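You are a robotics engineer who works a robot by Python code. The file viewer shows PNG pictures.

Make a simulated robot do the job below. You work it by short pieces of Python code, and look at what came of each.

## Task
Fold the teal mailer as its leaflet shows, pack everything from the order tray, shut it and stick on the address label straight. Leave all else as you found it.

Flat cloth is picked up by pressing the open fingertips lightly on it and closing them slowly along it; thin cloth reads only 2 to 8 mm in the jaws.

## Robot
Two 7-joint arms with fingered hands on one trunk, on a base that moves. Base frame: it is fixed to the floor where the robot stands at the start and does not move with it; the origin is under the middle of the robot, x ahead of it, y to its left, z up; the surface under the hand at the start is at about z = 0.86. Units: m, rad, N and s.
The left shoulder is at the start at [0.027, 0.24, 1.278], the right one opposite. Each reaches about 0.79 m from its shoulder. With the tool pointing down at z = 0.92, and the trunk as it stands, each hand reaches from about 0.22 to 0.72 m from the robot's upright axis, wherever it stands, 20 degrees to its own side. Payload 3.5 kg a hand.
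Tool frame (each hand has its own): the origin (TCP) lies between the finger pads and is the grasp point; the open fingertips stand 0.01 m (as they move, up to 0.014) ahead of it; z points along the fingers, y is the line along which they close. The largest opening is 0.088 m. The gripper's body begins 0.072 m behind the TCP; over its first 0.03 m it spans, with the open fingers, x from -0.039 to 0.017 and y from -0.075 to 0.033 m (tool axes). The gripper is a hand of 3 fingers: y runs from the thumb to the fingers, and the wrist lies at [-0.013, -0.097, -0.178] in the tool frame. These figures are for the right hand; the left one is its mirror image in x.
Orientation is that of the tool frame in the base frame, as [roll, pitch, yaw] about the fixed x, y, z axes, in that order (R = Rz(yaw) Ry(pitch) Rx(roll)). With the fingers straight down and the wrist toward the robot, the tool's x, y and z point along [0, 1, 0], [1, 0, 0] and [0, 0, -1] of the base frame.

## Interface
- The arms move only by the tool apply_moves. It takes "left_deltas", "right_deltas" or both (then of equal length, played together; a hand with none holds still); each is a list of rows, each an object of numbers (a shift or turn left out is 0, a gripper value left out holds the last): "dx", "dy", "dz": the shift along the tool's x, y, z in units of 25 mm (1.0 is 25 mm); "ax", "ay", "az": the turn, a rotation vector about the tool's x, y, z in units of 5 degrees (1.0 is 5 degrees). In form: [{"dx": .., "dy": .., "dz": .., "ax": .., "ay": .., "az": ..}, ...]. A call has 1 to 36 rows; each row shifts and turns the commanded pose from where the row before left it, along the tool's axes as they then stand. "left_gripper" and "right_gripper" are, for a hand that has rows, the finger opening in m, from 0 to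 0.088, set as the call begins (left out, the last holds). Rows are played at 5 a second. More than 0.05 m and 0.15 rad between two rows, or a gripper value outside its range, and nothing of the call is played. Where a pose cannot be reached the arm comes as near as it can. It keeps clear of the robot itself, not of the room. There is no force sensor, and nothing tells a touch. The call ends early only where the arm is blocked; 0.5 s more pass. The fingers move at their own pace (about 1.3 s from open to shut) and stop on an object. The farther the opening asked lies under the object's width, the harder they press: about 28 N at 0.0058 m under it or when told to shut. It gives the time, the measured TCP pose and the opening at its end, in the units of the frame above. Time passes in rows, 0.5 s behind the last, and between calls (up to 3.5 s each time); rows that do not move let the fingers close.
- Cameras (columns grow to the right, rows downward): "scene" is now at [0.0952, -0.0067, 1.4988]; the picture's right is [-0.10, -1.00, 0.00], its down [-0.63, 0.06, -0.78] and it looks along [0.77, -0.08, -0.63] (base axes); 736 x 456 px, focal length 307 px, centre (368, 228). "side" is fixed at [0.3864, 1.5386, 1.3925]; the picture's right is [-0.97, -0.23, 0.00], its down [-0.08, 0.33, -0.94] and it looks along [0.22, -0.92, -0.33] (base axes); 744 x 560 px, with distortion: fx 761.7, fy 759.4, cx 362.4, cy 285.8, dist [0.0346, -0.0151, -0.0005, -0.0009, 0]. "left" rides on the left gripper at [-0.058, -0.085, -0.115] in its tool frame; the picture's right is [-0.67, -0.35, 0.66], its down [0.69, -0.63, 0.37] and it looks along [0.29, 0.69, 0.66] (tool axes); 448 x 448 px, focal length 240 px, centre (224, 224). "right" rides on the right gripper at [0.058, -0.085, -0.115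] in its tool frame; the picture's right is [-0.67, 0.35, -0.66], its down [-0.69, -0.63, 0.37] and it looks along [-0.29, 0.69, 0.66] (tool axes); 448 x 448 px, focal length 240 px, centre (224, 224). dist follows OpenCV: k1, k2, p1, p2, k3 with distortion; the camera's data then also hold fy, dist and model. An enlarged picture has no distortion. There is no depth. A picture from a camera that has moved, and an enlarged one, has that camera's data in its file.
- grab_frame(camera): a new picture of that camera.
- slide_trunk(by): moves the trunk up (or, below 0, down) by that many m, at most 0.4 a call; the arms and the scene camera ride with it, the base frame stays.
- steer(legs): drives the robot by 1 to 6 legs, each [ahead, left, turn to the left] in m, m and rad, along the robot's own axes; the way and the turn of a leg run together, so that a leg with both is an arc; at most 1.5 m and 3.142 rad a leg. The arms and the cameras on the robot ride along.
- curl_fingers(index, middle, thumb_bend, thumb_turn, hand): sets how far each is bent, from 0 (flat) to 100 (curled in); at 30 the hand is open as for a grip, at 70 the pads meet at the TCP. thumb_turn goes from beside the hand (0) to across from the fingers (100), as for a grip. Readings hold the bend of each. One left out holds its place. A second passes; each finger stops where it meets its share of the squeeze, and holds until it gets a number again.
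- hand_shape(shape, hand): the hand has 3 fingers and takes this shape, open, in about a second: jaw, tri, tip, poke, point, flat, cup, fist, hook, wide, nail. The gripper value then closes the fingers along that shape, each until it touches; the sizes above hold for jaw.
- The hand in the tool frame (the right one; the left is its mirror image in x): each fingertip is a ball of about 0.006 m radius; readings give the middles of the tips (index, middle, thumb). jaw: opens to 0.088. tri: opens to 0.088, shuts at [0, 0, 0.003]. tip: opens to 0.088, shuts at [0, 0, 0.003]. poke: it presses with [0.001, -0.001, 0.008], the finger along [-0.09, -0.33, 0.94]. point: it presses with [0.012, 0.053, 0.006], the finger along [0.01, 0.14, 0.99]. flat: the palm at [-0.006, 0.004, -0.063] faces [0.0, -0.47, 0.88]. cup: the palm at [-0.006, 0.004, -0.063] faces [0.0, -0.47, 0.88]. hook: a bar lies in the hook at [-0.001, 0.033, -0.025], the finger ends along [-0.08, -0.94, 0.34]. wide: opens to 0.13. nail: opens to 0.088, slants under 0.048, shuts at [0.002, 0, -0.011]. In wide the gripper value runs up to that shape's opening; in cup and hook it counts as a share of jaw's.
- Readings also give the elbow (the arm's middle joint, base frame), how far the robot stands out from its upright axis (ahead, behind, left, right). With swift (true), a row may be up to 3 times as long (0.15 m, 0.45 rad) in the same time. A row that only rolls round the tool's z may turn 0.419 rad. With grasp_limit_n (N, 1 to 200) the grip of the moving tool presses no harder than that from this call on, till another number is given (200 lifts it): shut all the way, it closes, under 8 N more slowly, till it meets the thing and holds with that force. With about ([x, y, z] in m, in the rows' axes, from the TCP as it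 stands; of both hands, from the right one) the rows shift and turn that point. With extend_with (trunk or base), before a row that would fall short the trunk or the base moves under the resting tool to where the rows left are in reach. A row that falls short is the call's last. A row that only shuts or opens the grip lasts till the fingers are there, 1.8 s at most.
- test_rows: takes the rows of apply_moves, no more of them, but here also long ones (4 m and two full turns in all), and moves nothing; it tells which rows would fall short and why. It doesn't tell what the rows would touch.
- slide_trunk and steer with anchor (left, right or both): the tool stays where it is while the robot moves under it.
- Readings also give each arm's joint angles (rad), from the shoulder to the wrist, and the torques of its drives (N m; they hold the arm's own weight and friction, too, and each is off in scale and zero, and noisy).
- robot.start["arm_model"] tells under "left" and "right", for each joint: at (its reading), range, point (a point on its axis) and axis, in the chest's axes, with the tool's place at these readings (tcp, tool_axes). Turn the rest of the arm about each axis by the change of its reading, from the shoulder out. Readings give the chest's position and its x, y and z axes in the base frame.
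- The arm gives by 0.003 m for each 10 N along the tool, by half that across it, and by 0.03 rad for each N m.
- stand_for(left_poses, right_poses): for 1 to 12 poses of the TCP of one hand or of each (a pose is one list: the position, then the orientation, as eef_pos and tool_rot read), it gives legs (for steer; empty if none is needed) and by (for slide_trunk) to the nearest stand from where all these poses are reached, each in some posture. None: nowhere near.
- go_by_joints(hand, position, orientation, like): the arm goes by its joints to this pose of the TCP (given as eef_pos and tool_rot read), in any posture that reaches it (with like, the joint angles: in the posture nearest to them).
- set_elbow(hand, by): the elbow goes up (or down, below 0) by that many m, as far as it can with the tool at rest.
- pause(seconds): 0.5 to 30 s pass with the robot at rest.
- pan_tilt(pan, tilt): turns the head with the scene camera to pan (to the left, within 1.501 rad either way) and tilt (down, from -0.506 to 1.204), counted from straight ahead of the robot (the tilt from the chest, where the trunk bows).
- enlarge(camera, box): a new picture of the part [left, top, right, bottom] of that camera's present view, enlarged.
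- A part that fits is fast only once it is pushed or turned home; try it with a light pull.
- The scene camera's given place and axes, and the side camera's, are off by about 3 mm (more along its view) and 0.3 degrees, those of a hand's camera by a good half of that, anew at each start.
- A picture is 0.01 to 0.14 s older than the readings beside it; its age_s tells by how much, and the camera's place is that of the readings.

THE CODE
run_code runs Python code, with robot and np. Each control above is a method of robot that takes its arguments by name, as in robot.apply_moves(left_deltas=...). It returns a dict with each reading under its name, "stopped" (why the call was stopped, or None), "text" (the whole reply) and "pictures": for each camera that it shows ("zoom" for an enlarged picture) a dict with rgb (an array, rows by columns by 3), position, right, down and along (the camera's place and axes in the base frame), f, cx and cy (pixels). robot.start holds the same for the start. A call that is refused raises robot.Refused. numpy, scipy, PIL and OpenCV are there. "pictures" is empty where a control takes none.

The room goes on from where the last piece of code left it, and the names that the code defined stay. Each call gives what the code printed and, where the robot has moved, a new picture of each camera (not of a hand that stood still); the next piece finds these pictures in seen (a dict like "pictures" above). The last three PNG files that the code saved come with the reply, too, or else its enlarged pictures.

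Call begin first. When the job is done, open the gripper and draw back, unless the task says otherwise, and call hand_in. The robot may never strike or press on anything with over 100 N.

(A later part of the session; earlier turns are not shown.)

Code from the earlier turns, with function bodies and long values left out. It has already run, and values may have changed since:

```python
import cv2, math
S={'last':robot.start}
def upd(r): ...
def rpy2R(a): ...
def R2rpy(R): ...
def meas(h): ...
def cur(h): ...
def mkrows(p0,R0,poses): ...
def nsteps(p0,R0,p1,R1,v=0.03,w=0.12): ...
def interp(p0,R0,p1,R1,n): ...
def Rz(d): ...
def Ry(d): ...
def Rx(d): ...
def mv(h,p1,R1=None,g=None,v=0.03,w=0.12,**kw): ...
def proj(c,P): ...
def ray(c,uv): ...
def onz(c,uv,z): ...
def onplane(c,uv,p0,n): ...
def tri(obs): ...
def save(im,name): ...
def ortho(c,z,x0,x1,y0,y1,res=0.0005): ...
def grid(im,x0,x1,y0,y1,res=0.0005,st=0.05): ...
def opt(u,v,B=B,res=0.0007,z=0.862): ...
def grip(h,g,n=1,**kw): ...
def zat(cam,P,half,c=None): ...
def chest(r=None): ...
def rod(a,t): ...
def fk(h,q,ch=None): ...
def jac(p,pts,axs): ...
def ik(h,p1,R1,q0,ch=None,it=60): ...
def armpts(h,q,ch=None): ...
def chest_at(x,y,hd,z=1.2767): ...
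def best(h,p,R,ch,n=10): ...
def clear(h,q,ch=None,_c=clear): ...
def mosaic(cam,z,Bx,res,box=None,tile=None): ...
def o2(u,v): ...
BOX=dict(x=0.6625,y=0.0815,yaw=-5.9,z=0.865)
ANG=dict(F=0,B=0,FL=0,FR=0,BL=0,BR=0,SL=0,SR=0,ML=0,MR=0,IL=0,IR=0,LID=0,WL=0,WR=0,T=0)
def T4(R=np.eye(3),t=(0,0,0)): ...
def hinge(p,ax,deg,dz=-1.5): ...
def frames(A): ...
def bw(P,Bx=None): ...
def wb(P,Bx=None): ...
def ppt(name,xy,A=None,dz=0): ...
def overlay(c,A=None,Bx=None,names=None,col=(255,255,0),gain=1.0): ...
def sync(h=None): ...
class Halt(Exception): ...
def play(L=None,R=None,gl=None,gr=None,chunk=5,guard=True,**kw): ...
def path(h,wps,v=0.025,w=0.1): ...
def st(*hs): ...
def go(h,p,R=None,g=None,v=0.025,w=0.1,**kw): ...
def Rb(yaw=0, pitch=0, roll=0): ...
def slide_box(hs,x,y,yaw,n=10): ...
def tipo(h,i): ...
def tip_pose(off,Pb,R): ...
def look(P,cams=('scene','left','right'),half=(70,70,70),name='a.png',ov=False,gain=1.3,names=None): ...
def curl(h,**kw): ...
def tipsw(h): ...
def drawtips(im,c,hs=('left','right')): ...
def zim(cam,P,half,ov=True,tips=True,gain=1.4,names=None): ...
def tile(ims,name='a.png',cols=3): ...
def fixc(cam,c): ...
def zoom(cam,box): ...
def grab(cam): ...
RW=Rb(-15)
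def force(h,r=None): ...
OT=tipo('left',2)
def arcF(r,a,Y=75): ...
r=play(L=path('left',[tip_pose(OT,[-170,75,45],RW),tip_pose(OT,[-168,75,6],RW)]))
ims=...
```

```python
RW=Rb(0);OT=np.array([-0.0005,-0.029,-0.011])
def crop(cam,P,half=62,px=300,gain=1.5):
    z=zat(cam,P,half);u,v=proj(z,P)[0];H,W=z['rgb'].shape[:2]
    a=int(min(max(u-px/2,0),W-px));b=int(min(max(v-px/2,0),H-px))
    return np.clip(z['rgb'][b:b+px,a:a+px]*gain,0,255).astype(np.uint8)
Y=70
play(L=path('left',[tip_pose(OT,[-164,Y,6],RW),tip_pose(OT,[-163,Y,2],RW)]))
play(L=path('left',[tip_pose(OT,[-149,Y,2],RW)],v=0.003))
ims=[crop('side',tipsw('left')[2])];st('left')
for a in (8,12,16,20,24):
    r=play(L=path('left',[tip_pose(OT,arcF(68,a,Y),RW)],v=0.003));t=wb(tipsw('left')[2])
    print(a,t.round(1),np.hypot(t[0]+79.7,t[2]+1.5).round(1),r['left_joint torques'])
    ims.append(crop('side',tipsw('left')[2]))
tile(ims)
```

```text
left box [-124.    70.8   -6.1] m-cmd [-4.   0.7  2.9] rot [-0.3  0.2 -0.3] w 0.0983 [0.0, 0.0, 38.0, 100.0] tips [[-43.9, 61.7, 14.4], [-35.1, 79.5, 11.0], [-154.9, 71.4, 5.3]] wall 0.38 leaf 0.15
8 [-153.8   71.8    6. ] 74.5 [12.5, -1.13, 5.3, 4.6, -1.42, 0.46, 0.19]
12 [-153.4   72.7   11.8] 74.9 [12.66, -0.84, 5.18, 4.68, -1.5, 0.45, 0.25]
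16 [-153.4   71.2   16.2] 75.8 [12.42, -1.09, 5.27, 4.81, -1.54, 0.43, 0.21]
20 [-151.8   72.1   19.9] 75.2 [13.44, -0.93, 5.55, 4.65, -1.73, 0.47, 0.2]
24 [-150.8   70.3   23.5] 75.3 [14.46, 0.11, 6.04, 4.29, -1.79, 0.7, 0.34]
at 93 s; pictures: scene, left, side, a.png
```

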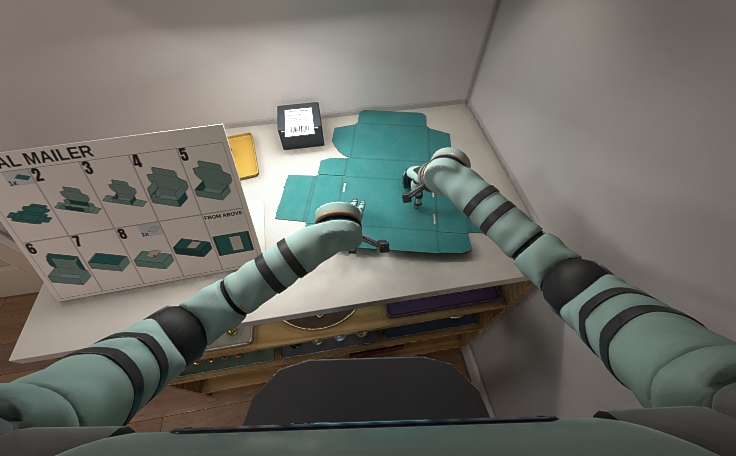

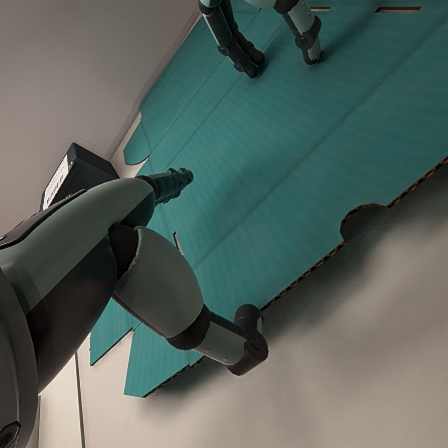

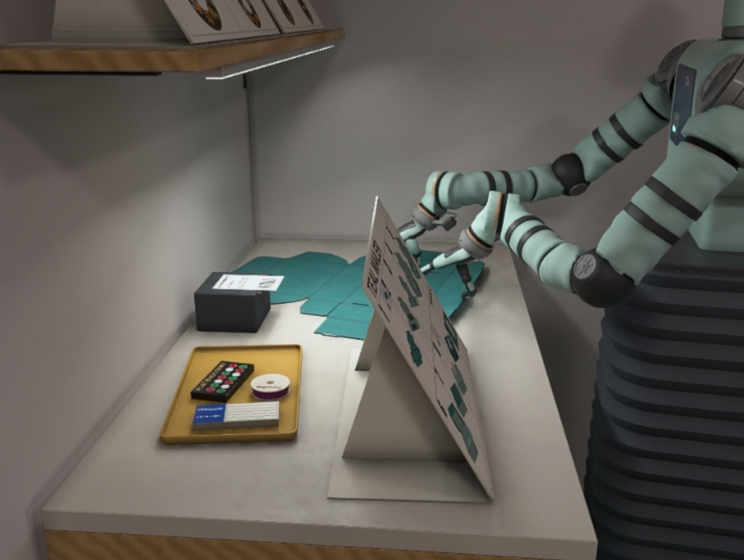

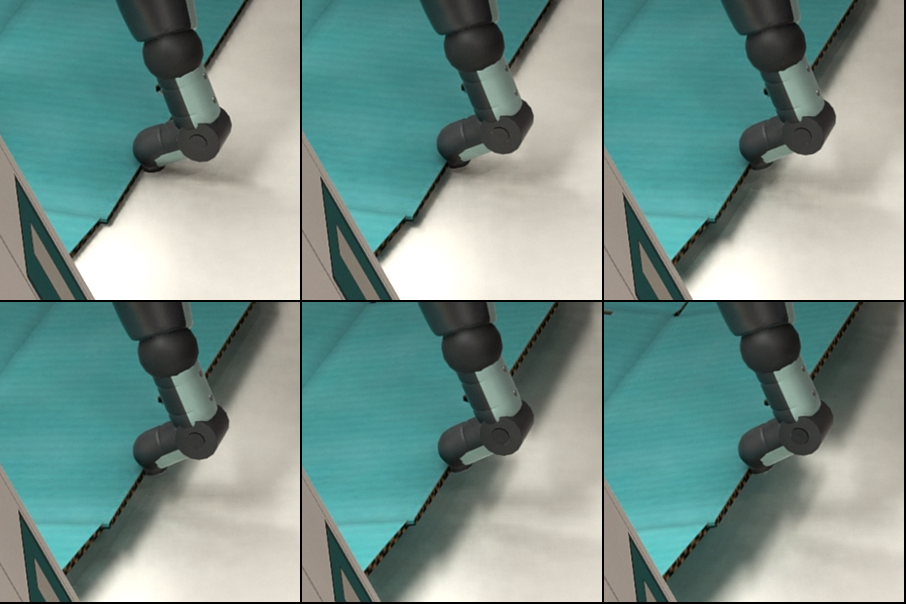

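```python
ims=[]
for a,rr in ((29,68.5),(34,69),(39,69.5),(44,70),(50,70),(56,70)):
    r=play(L=path('left',[tip_pose(OT,arcF(rr,a,Y),RW)],v=0.003));t=wb(tipsw('left')[2])
    print(a,t.round(1),np.hypot(t[0]+79.7,t[2]+1.5).round(1),r['left_joint torques'])
    ims.append(crop('side',tipsw('left')[2]))
tile(ims)
```

```text
29 [-147.8   69.5   29.1] 74.6 [13.93, -0.81, 6.2, 3.94, -1.84, 0.61, 0.2]
34 [-145.7   72.    34.1] 75.0 [13.98, 0.59, 6.36, 3.46, -1.96, 0.45, 0.19]
39 [-136.1   71.5   42.5] 71.6 [9.76, -0.92, 3.52, 4.16, -0.25, 0.03, 0.07]
44 [-132.    71.3   47.2] 71.5 [10.37, -0.76, 3.5, 3.94, -0.24, 0.1, 0.04]
50 [-125.9   71.5   53.2] 71.6 [10.4, -0.65, 3.38, 3.66, -0.21, 0.07, 0.04]
56 [-120.5   72.1   58.1] 72.2 [10.01, -0.95, 3.7, 3.89, -0.22, 0.06, 0.11]
at 98 s; pictures: scene, left, side, a.png
```

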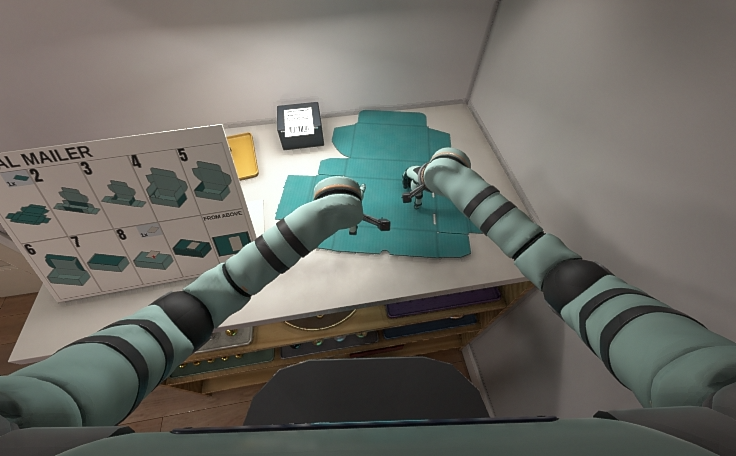

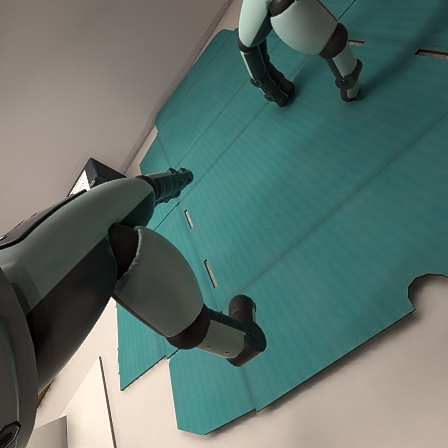

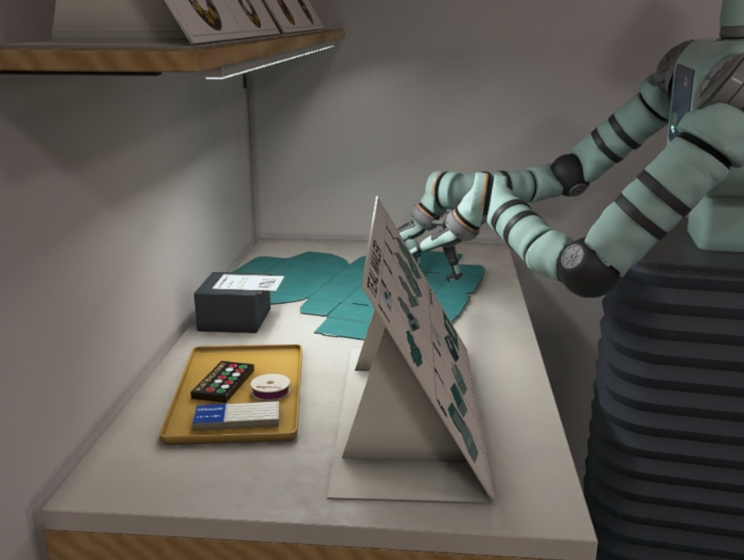

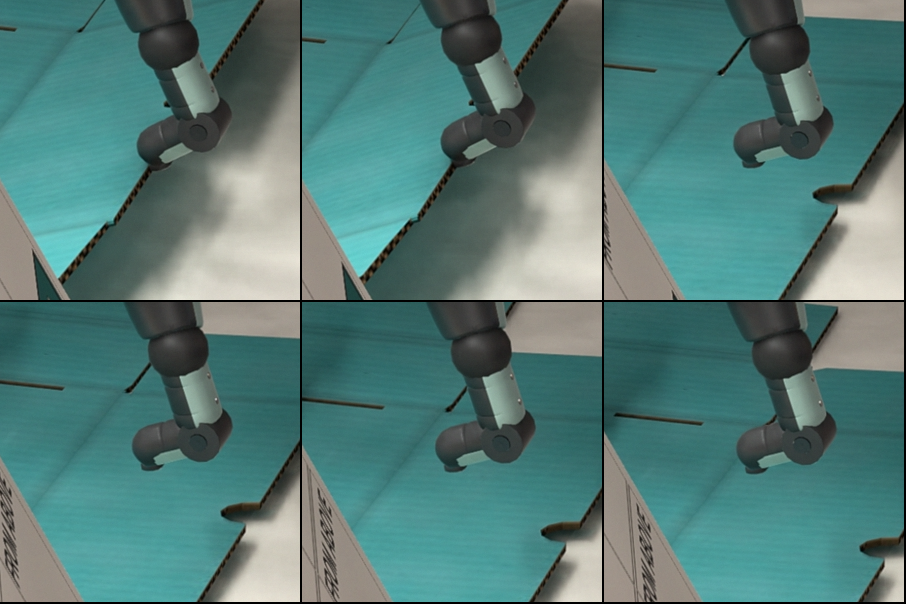

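```python
def fan(cam,P,half,key,vals,names=None,gain=1.5):
    z=zat(cam,bw(P),half);S['z_'+cam]=z;im=np.clip(z['rgb']*gain,0,255).astype(np.uint8).copy()
    cols=[(255,255,0),(255,0,0),(0,0,255),(255,0,255),(255,255,255)]
    for i,(v,c) in enumerate(zip(vals,cols)):
        im=overlay({**z,'rgb':im},A=dict(ANG,**{key:v}),names=names or [key],col=c)
        cv2.putText(im,'%s=%g'%(key,v),(5,15+15*i),0,0.5,c,1)
    return im
tile([fan('side',[-150,0,0],62,'F',(0,5,10)),fan('left',[-150,30,0],80,'F',(0,5,10))])
```

```text
at 98 s; pictures: a.png
```

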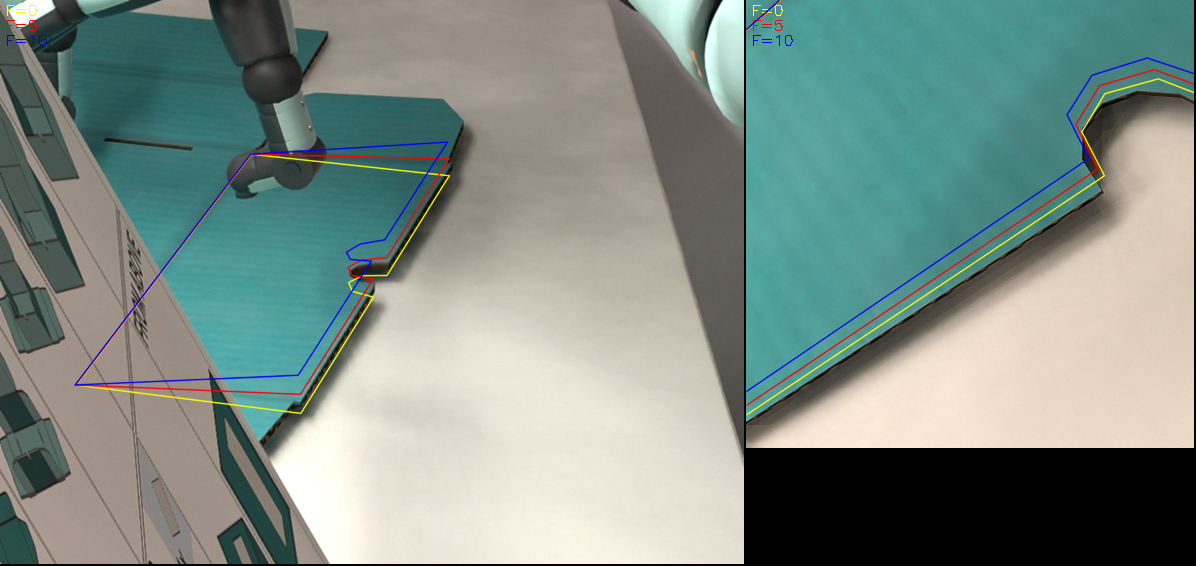

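```python
ANG['F']=3.5
play(L=path('left',[tip_pose(OT,[-168,Y,50],RW),tip_pose(OT,[-168,Y,3],RW)]))
play(L=path('left',[tip_pose(OT,[-153,Y,2.5],RW)],v=0.004))
ims=[crop('side',tipsw('left')[2])];st('left')
for a,rr in ((12,73.5),(20,73.5),(28,73),(35,70),(42,66)):
    r=play(L=path('left',[tip_pose(OT,arcF(rr,a,Y),RW)],v=0.004));t=wb(tipsw('left')[2])
    print(a,t.round(1),np.hypot(t[0]+79.7,t[2]+1.5).round(1),r['left_joint torques'])
    ims.append(crop('side',tipsw('left')[2]))
tile(ims)
```

```text
left box [-125.6   70.9   -6.5] m-cmd [-1.6  0.5  2. ] rot [-0.3  0.1 -0.3] w 0.0965 [0.0, 0.0, 38.0, 100.0] tips [[-45.6, 61.7, 14.2], [-36.8, 79.5, 10.8], [-155.3, 71.9, 4.5]] wall 0.381 leaf 0.148
12 [-153.9   71.9   15.1] 76.1 [9.36, -1.08, 3.34, 3.67, -0.2, 0.02, 0.08]
20 [-149.8   72.4   25.2] 75.0 [9.83, -1.25, 3.44, 4.1, -0.29, 0.09, 0.09]
28 [-144.8   72.2   34. ] 74.2 [9.75, -1.34, 3.27, 3.79, -0.25, 0.0, 0.03]
35 [-138.4   71.1   41. ] 72.4 [9.9, -0.94, 3.51, 4.06, -0.26, 0.07, 0.16]
42 [-129.9   73.2   43.4] 67.4 [10.16, -0.86, 3.22, 4.06, -0.3, 0.14, 0.1]
at 105 s; pictures: scene, left, side, a.png
```

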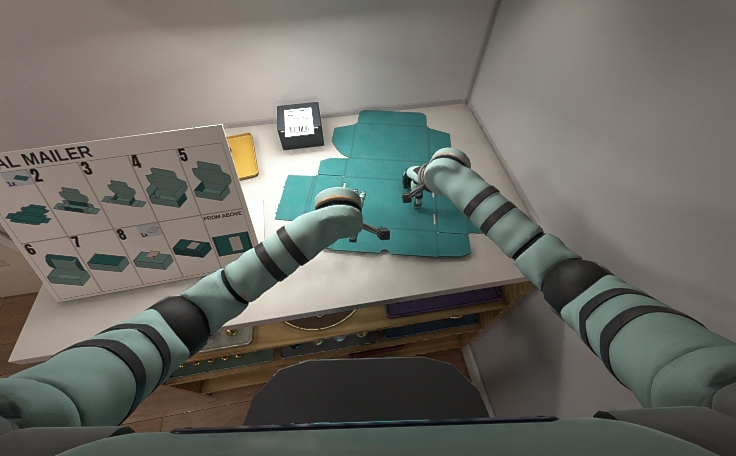

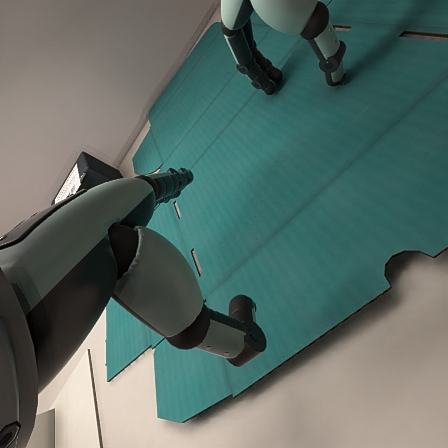

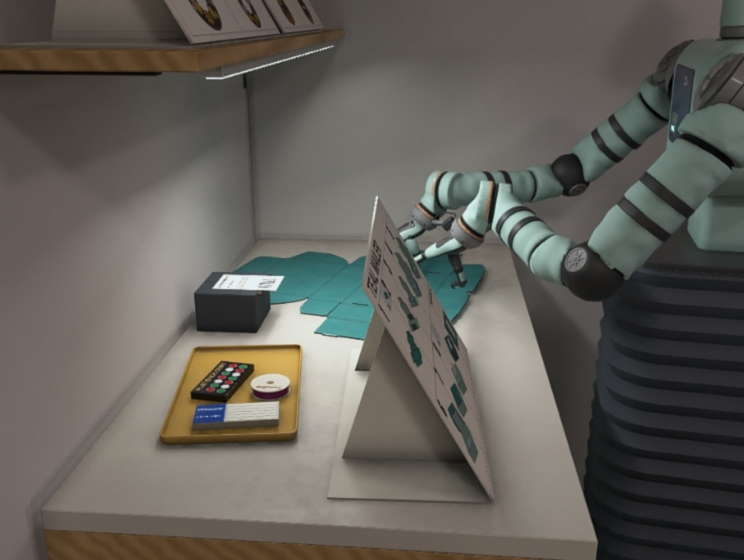

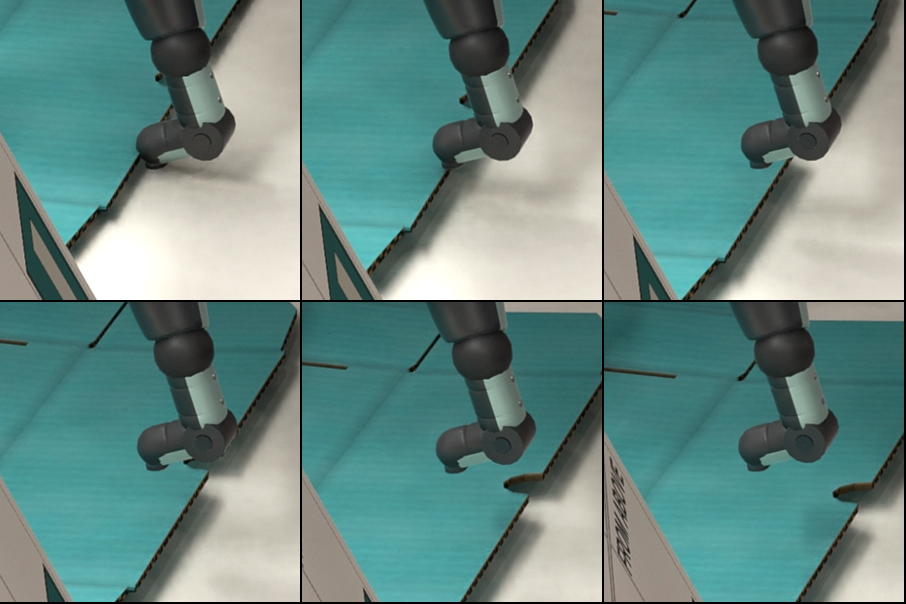

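```python
Y=95
play(R=path('right',[(bw([20,-60,15]),None),(bw([25,-70,15]),Rb(25)),(bw([25,-70,4.5]),None)]))
play(L=path('left',[tip_pose(OT,[-168,Y,45],RW),tip_pose(OT,[-166,Y,2.5],RW)]))
play(L=path('left',[tip_pose(OT,[-149,Y,2],RW)],v=0.004))
ims=[crop('side',tipsw('left')[2])];st()
for a in (12,20,28,36,44,52,58):
    Rr=Rb(0,-0.8*(a-12))
    r=play(L=path('left',[tip_pose(OT,arcF(68,a,Y),Rr)],v=0.004,w=0.04));t=wb(tipsw('left')[2])
    rr=np.hypot(t[0]+79.7,t[2]+1.5)
    print(a,t.round(1),rr.round(1),r['left_joint torques'])
    ims.append(crop('side',tipsw('left')[2]))
    if rr<72: break
tile(ims,cols=4);st()
```

```text
left box [-124.    96.8   -7. ] m-cmd [-3.9  1.7  2. ] rot [-0.3  0.1 -0.3] w 0.0979 [0.0, 0.0, 38.0, 100.0] tips [[-43.9, 87.5, 13.6], [-35.1, 105.3, 10.2], [-155.1, 96.7, 4.7]] wall 0.405 leaf 0.136
right box [ 22.7 -69.7  11.2] m-cmd [-2.3  0.5  6.7] rot [ 0.2 -0.3 -0.3] w 0.0616 [43.0, 42.0, 41.0, 99.0] tips [[53.3, -49.3, 8.5], [58.7, -62.7, 7.0], [-9.6, -84.8, 7.9]] wall 0.079 leaf 0.32
12 [-154.1   97.2   10.8] 75.4 [12.69, -0.03, 5.67, 3.95, -1.43, 0.54, 0.2]
20 [-152.4   96.7   22.2] 76.5 [12.72, 0.17, 6.31, 3.4, -1.54, 0.51, 0.23]
28 [-146.6   95.6   29.1] 73.5 [14.39, 0.39, 5.88, 3.36, -1.36, 0.5, 0.2]
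36 [-135.5   98.2   38.6] 68.7 [10.76, 0.14, 3.46, 3.85, 0.04, -0.01, 0.08]
left box [-111.4   97.6   18.8] m-cmd [-0.3  2.1  0.3] rot [-0.3 -0.3 -0. ] w 0.0956 [0.0, 0.0, 38.0, 100.0] tips [[-28.9, 88.6, 12.6], [-21.7, 106.4, 6.6], [-135.5, 98.2, 38.6]] wall 0.393 leaf 0.116
right box [ 23.9 -70.3   9.5] m-cmd [-1.2 -0.2  5. ] rot [ 0.  -0.2 -0.2] w 0.0606 [43.0, 43.0, 42.0, 99.0] tips [[54.4, -49.8, 6.7], [59.3, -64.2, 6.1], [-9.4, -86.0, 6.9]] wall 0.079 leaf 0.318
at 113 s; pictures: scene, right, left, side, a.png
```

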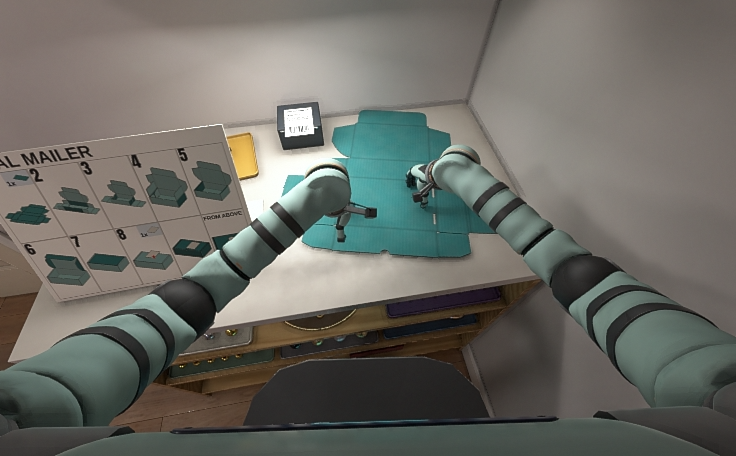

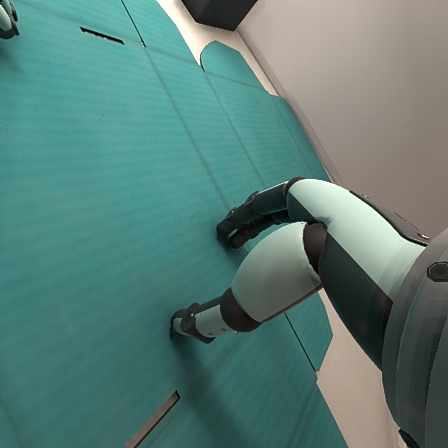

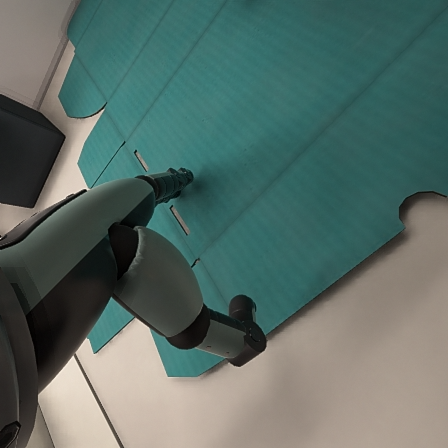

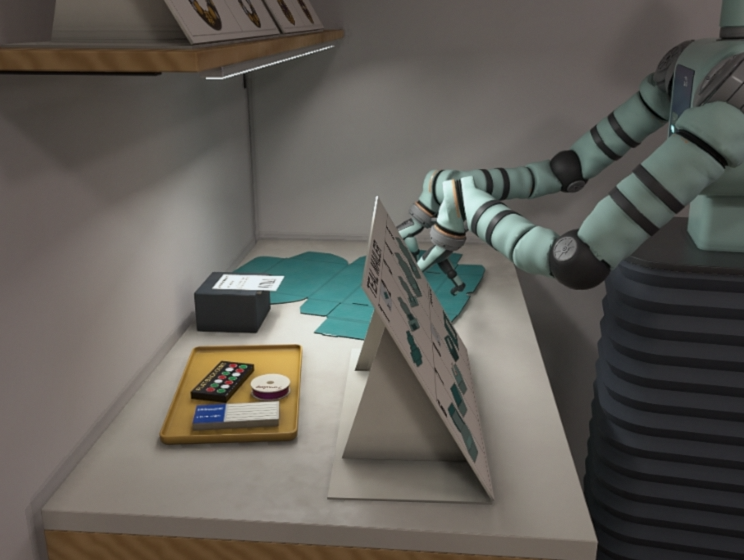

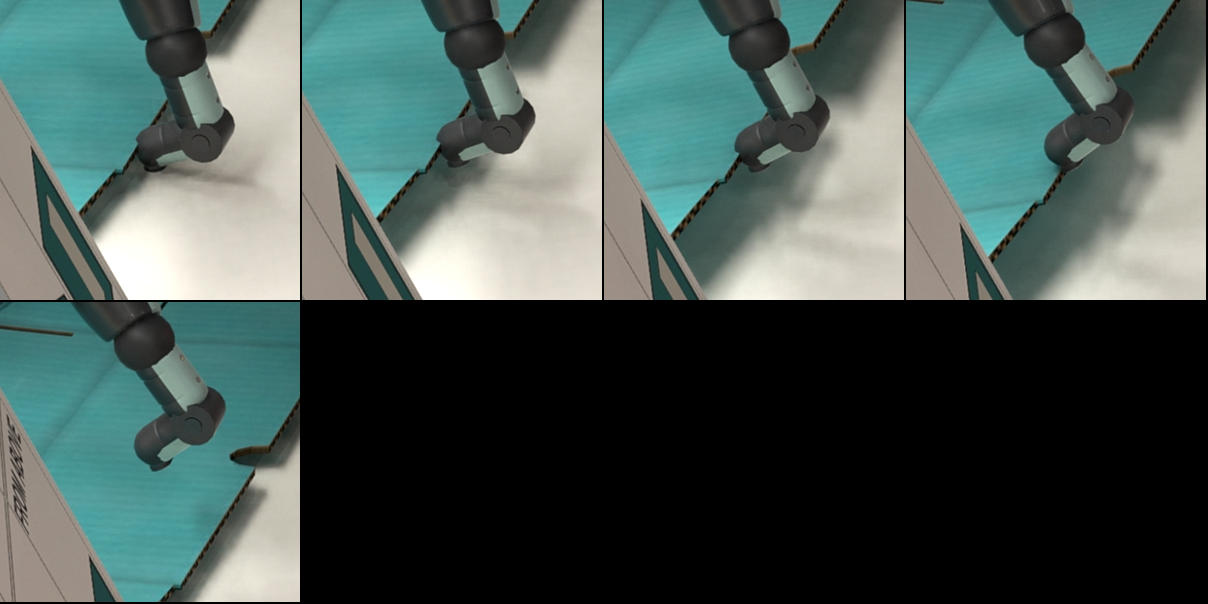

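```python
def fest(h,dtau,pt=None):
    p,R,pts,axs=fk(h,S['last'][h+'_joint angles']);J=jac(p if pt is None else pt,pts,axs)[:3]
    w=1/np.array([0.5,0.5,0.3,0.3,0.07,0.07,0.05])
    return Rz(-BOX['yaw'])@np.linalg.lstsq(J.T*w[:,None],np.array(dtau)*w,rcond=None)[0]
print(fest('left',np.array([14.39,0.39,5.88,3.36,-1.36,0.5,0.2])-np.array([10.76,0.14,3.46,3.85,0.04,-0.01,0.08]),tipsw('left')[2]))
Y=70
play(L=path('left',[tip_pose(OT,[-170,Y,45],RW),tip_pose(OT,[-166,Y,2.5],RW)]))
play(L=path('left',[tip_pose(OT,[-149,Y,2],RW)],v=0.005))
ims=[crop('side',tipsw('left')[2])];st()
L=[tip_pose(OT,arcF(68,a,Y),Rb(0,-rho)) for a,rho in ((12,0),(22,0),(32,5),(42,12),(52,20))]
r=play(L=L,chunk=10);t=wb(tipsw('left')[2])
print(t.round(1),np.hypot(t[0]+79.7,t[2]+1.5).round(1),r['left_joint torques'])
ims.append(crop('side',tipsw('left')[2]))
ims.append(fan('side',[-150,0,0],62,'F',(0,5,10)))
tile(ims)
```

```text
[11.8196 -0.3514 -0.9469]
left box [-123.1   71.6   -8.5] m-cmd [-3.   1.4  0.5] rot [-0.1 -0.1 -0.2] w 0.0983 [0.0, 0.0, 38.0, 100.0] tips [[-43.1, 62.4, 12.4], [-34.3, 80.3, 9.1], [-154.4, 71.6, 2.5]] wall 0.381 leaf 0.146
right box [ 24.5 -71.    9.5] m-cmd [-0.6 -0.9  5. ] rot [ 0.1 -0.6 -0.4] w 0.0599 [43.0, 42.0, 43.0, 99.0] tips [[55.1, -50.5, 7.0], [62.5, -63.4, 7.0], [-7.6, -86.0, 7.1]] wall 0.079 leaf 0.319
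[-130.4   70.1   54.9] 75.8 [14.38, 1.63, 5.29, 1.84, -1.65, 0.6, 0.2]
at 118 s; pictures: scene, left, side, a.png
```

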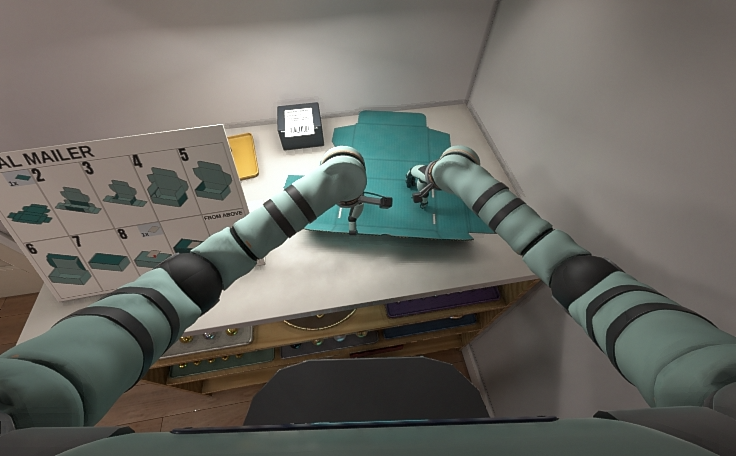

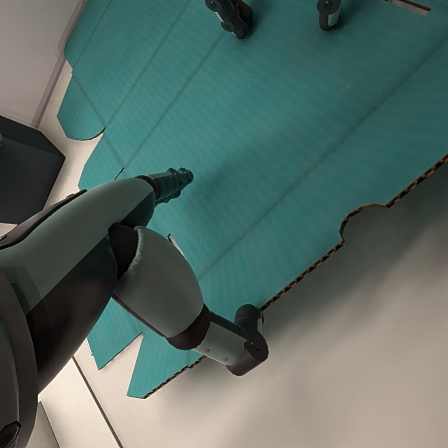

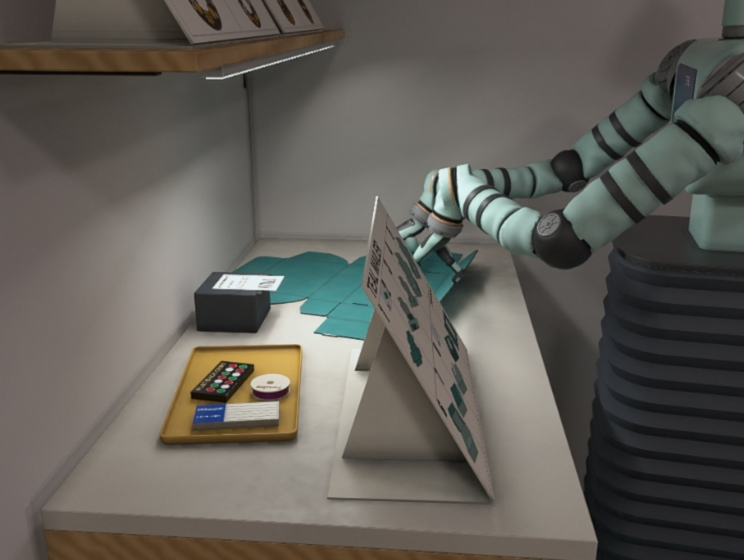

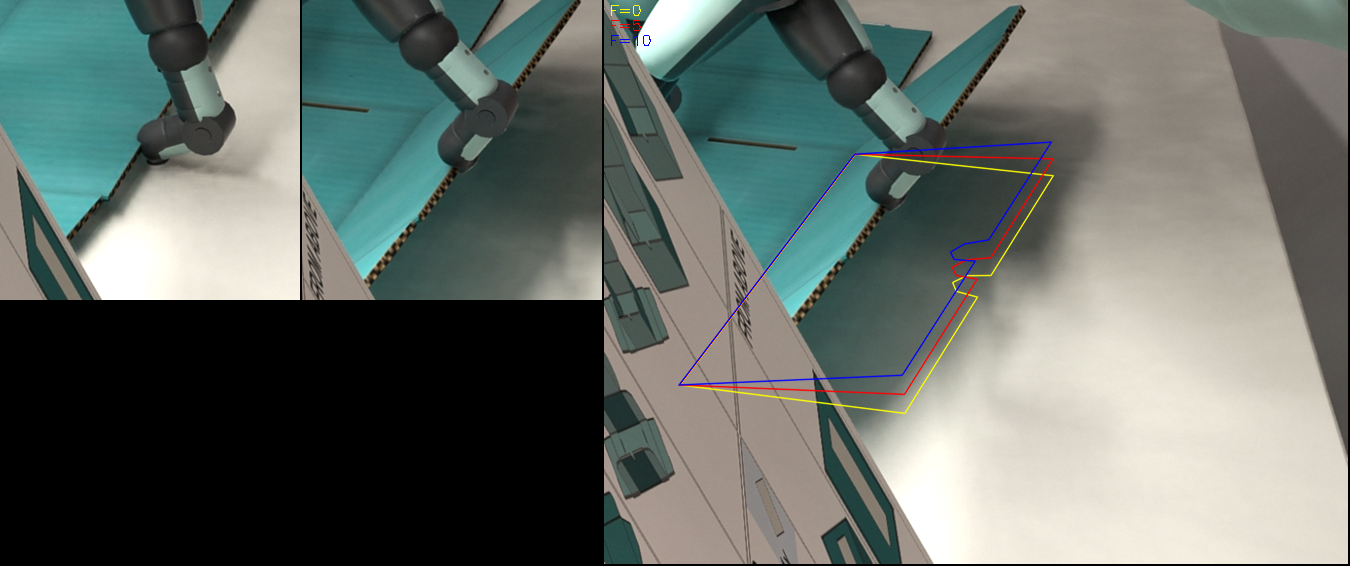

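```python
ims=[fan('scene',[-120,-100,20],62,'F',(40,45,50))]
play(L=path('left',[tip_pose(OT,arcF(80,46,Y),None or Rb(0,-18)),tip_pose(OT,arcF(98,35,Y),Rb(0,-8)),tip_pose(OT,[-180,Y,12],RW)],v=0.015))
ims.append(fan('side',[-140,0,10],62,'F',(10,15,20,25)))
tile(ims)
```

```text
at 120 s; pictures: scene, left, side, a.png
```

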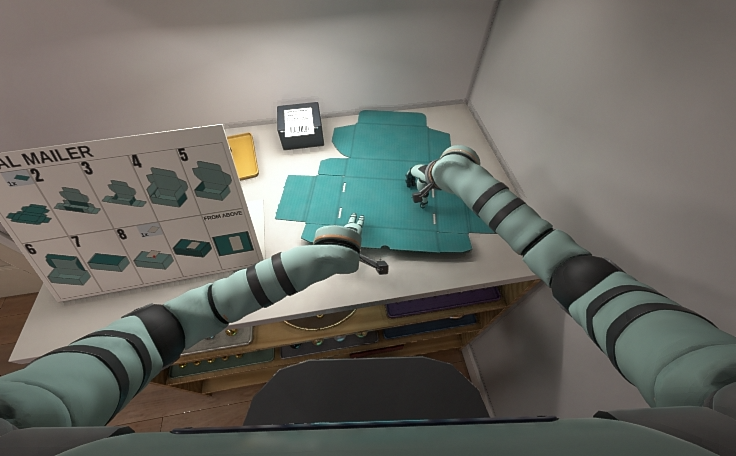

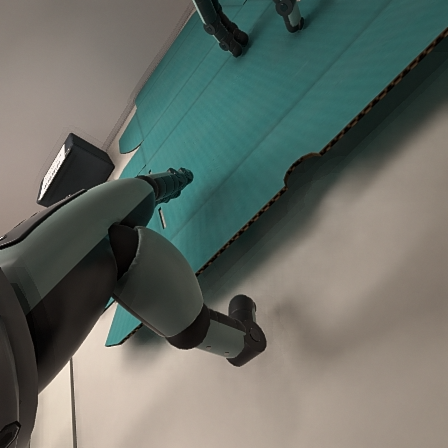

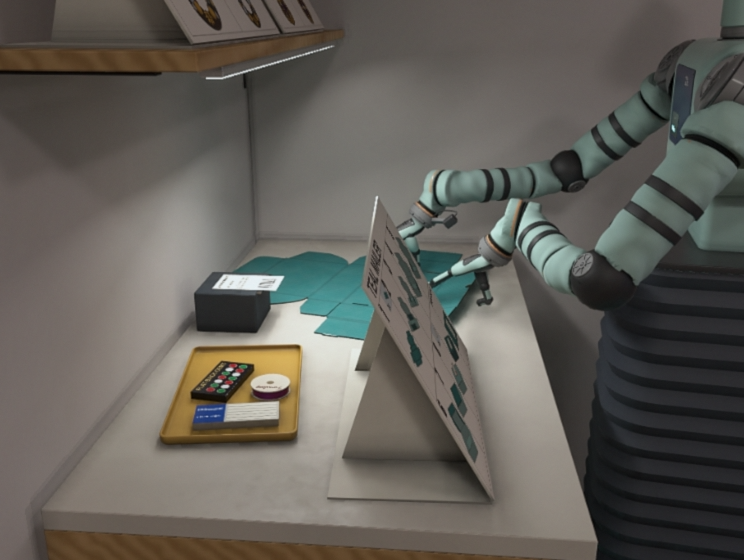

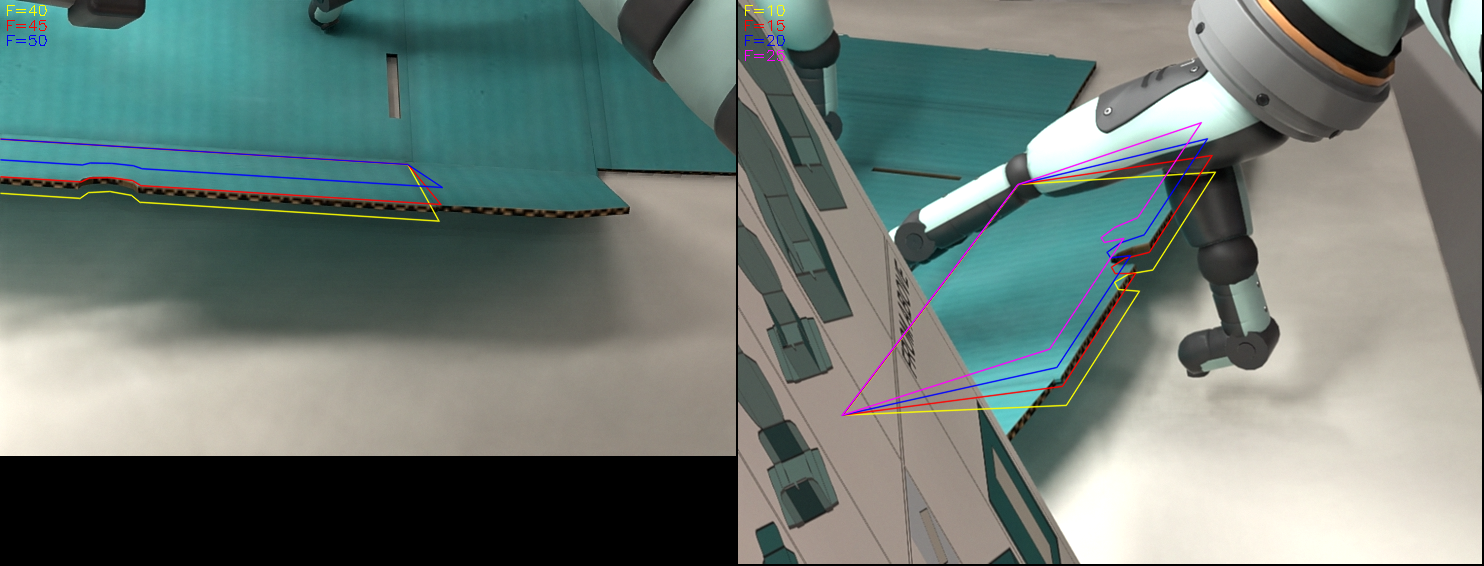

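```python
ANG['F']=16.5
play(L=path('left',[tip_pose(OT,[-165,Y,4.5],RW),tip_pose(OT,[-141,Y,4.5],RW)],v=0.008))
play(L=[tip_pose(OT,arcF(61,a,Y),RW) for a in np.arange(13,94,8)],chunk=12)
st();print(S['last']['left_joint torques']);t1=np.array(S['last']['left_joint torques'])
ims=[fan('scene',[-80,-120,40],70,'F',(95,100,105))]
play(L=[tip_pose(OT,arcF(61,a,Y),RW) for a in (85,75,65,55,45)],chunk=12)
ims.append(fan('scene',[-80,-120,40],70,'F',(55,60,65,70)))
tile(ims)
```

```text
left box [-50.2  71.4  49.6] m-cmd [-2.6  1.2  1.2] rot [-0.1 -0.2 -0.2] w 0.0978 [0.0, 0.0, 38.0, 100.0] tips [[29.8, 62.3, 70.7], [38.5, 80.2, 67.4], [-81.1, 70.0, 59.5]] wall 0.362 leaf 0.124
right box [ 24.6 -69.1   9.5] m-cmd [-0.3  0.9  5. ] rot [ 0.1 -0.  -0.1] w 0.0617 [43.0, 42.0, 42.0, 99.0] tips [[55.1, -48.6, 6.6], [61.8, -61.3, 5.9], [-8.8, -84.8, 6.8]] wall 0.078 leaf 0.319
[14.24, 1.34, 5.69, 3.72, -0.97, 0.37, 0.2]
at 126 s; pictures: scene, left, side, a.png
```

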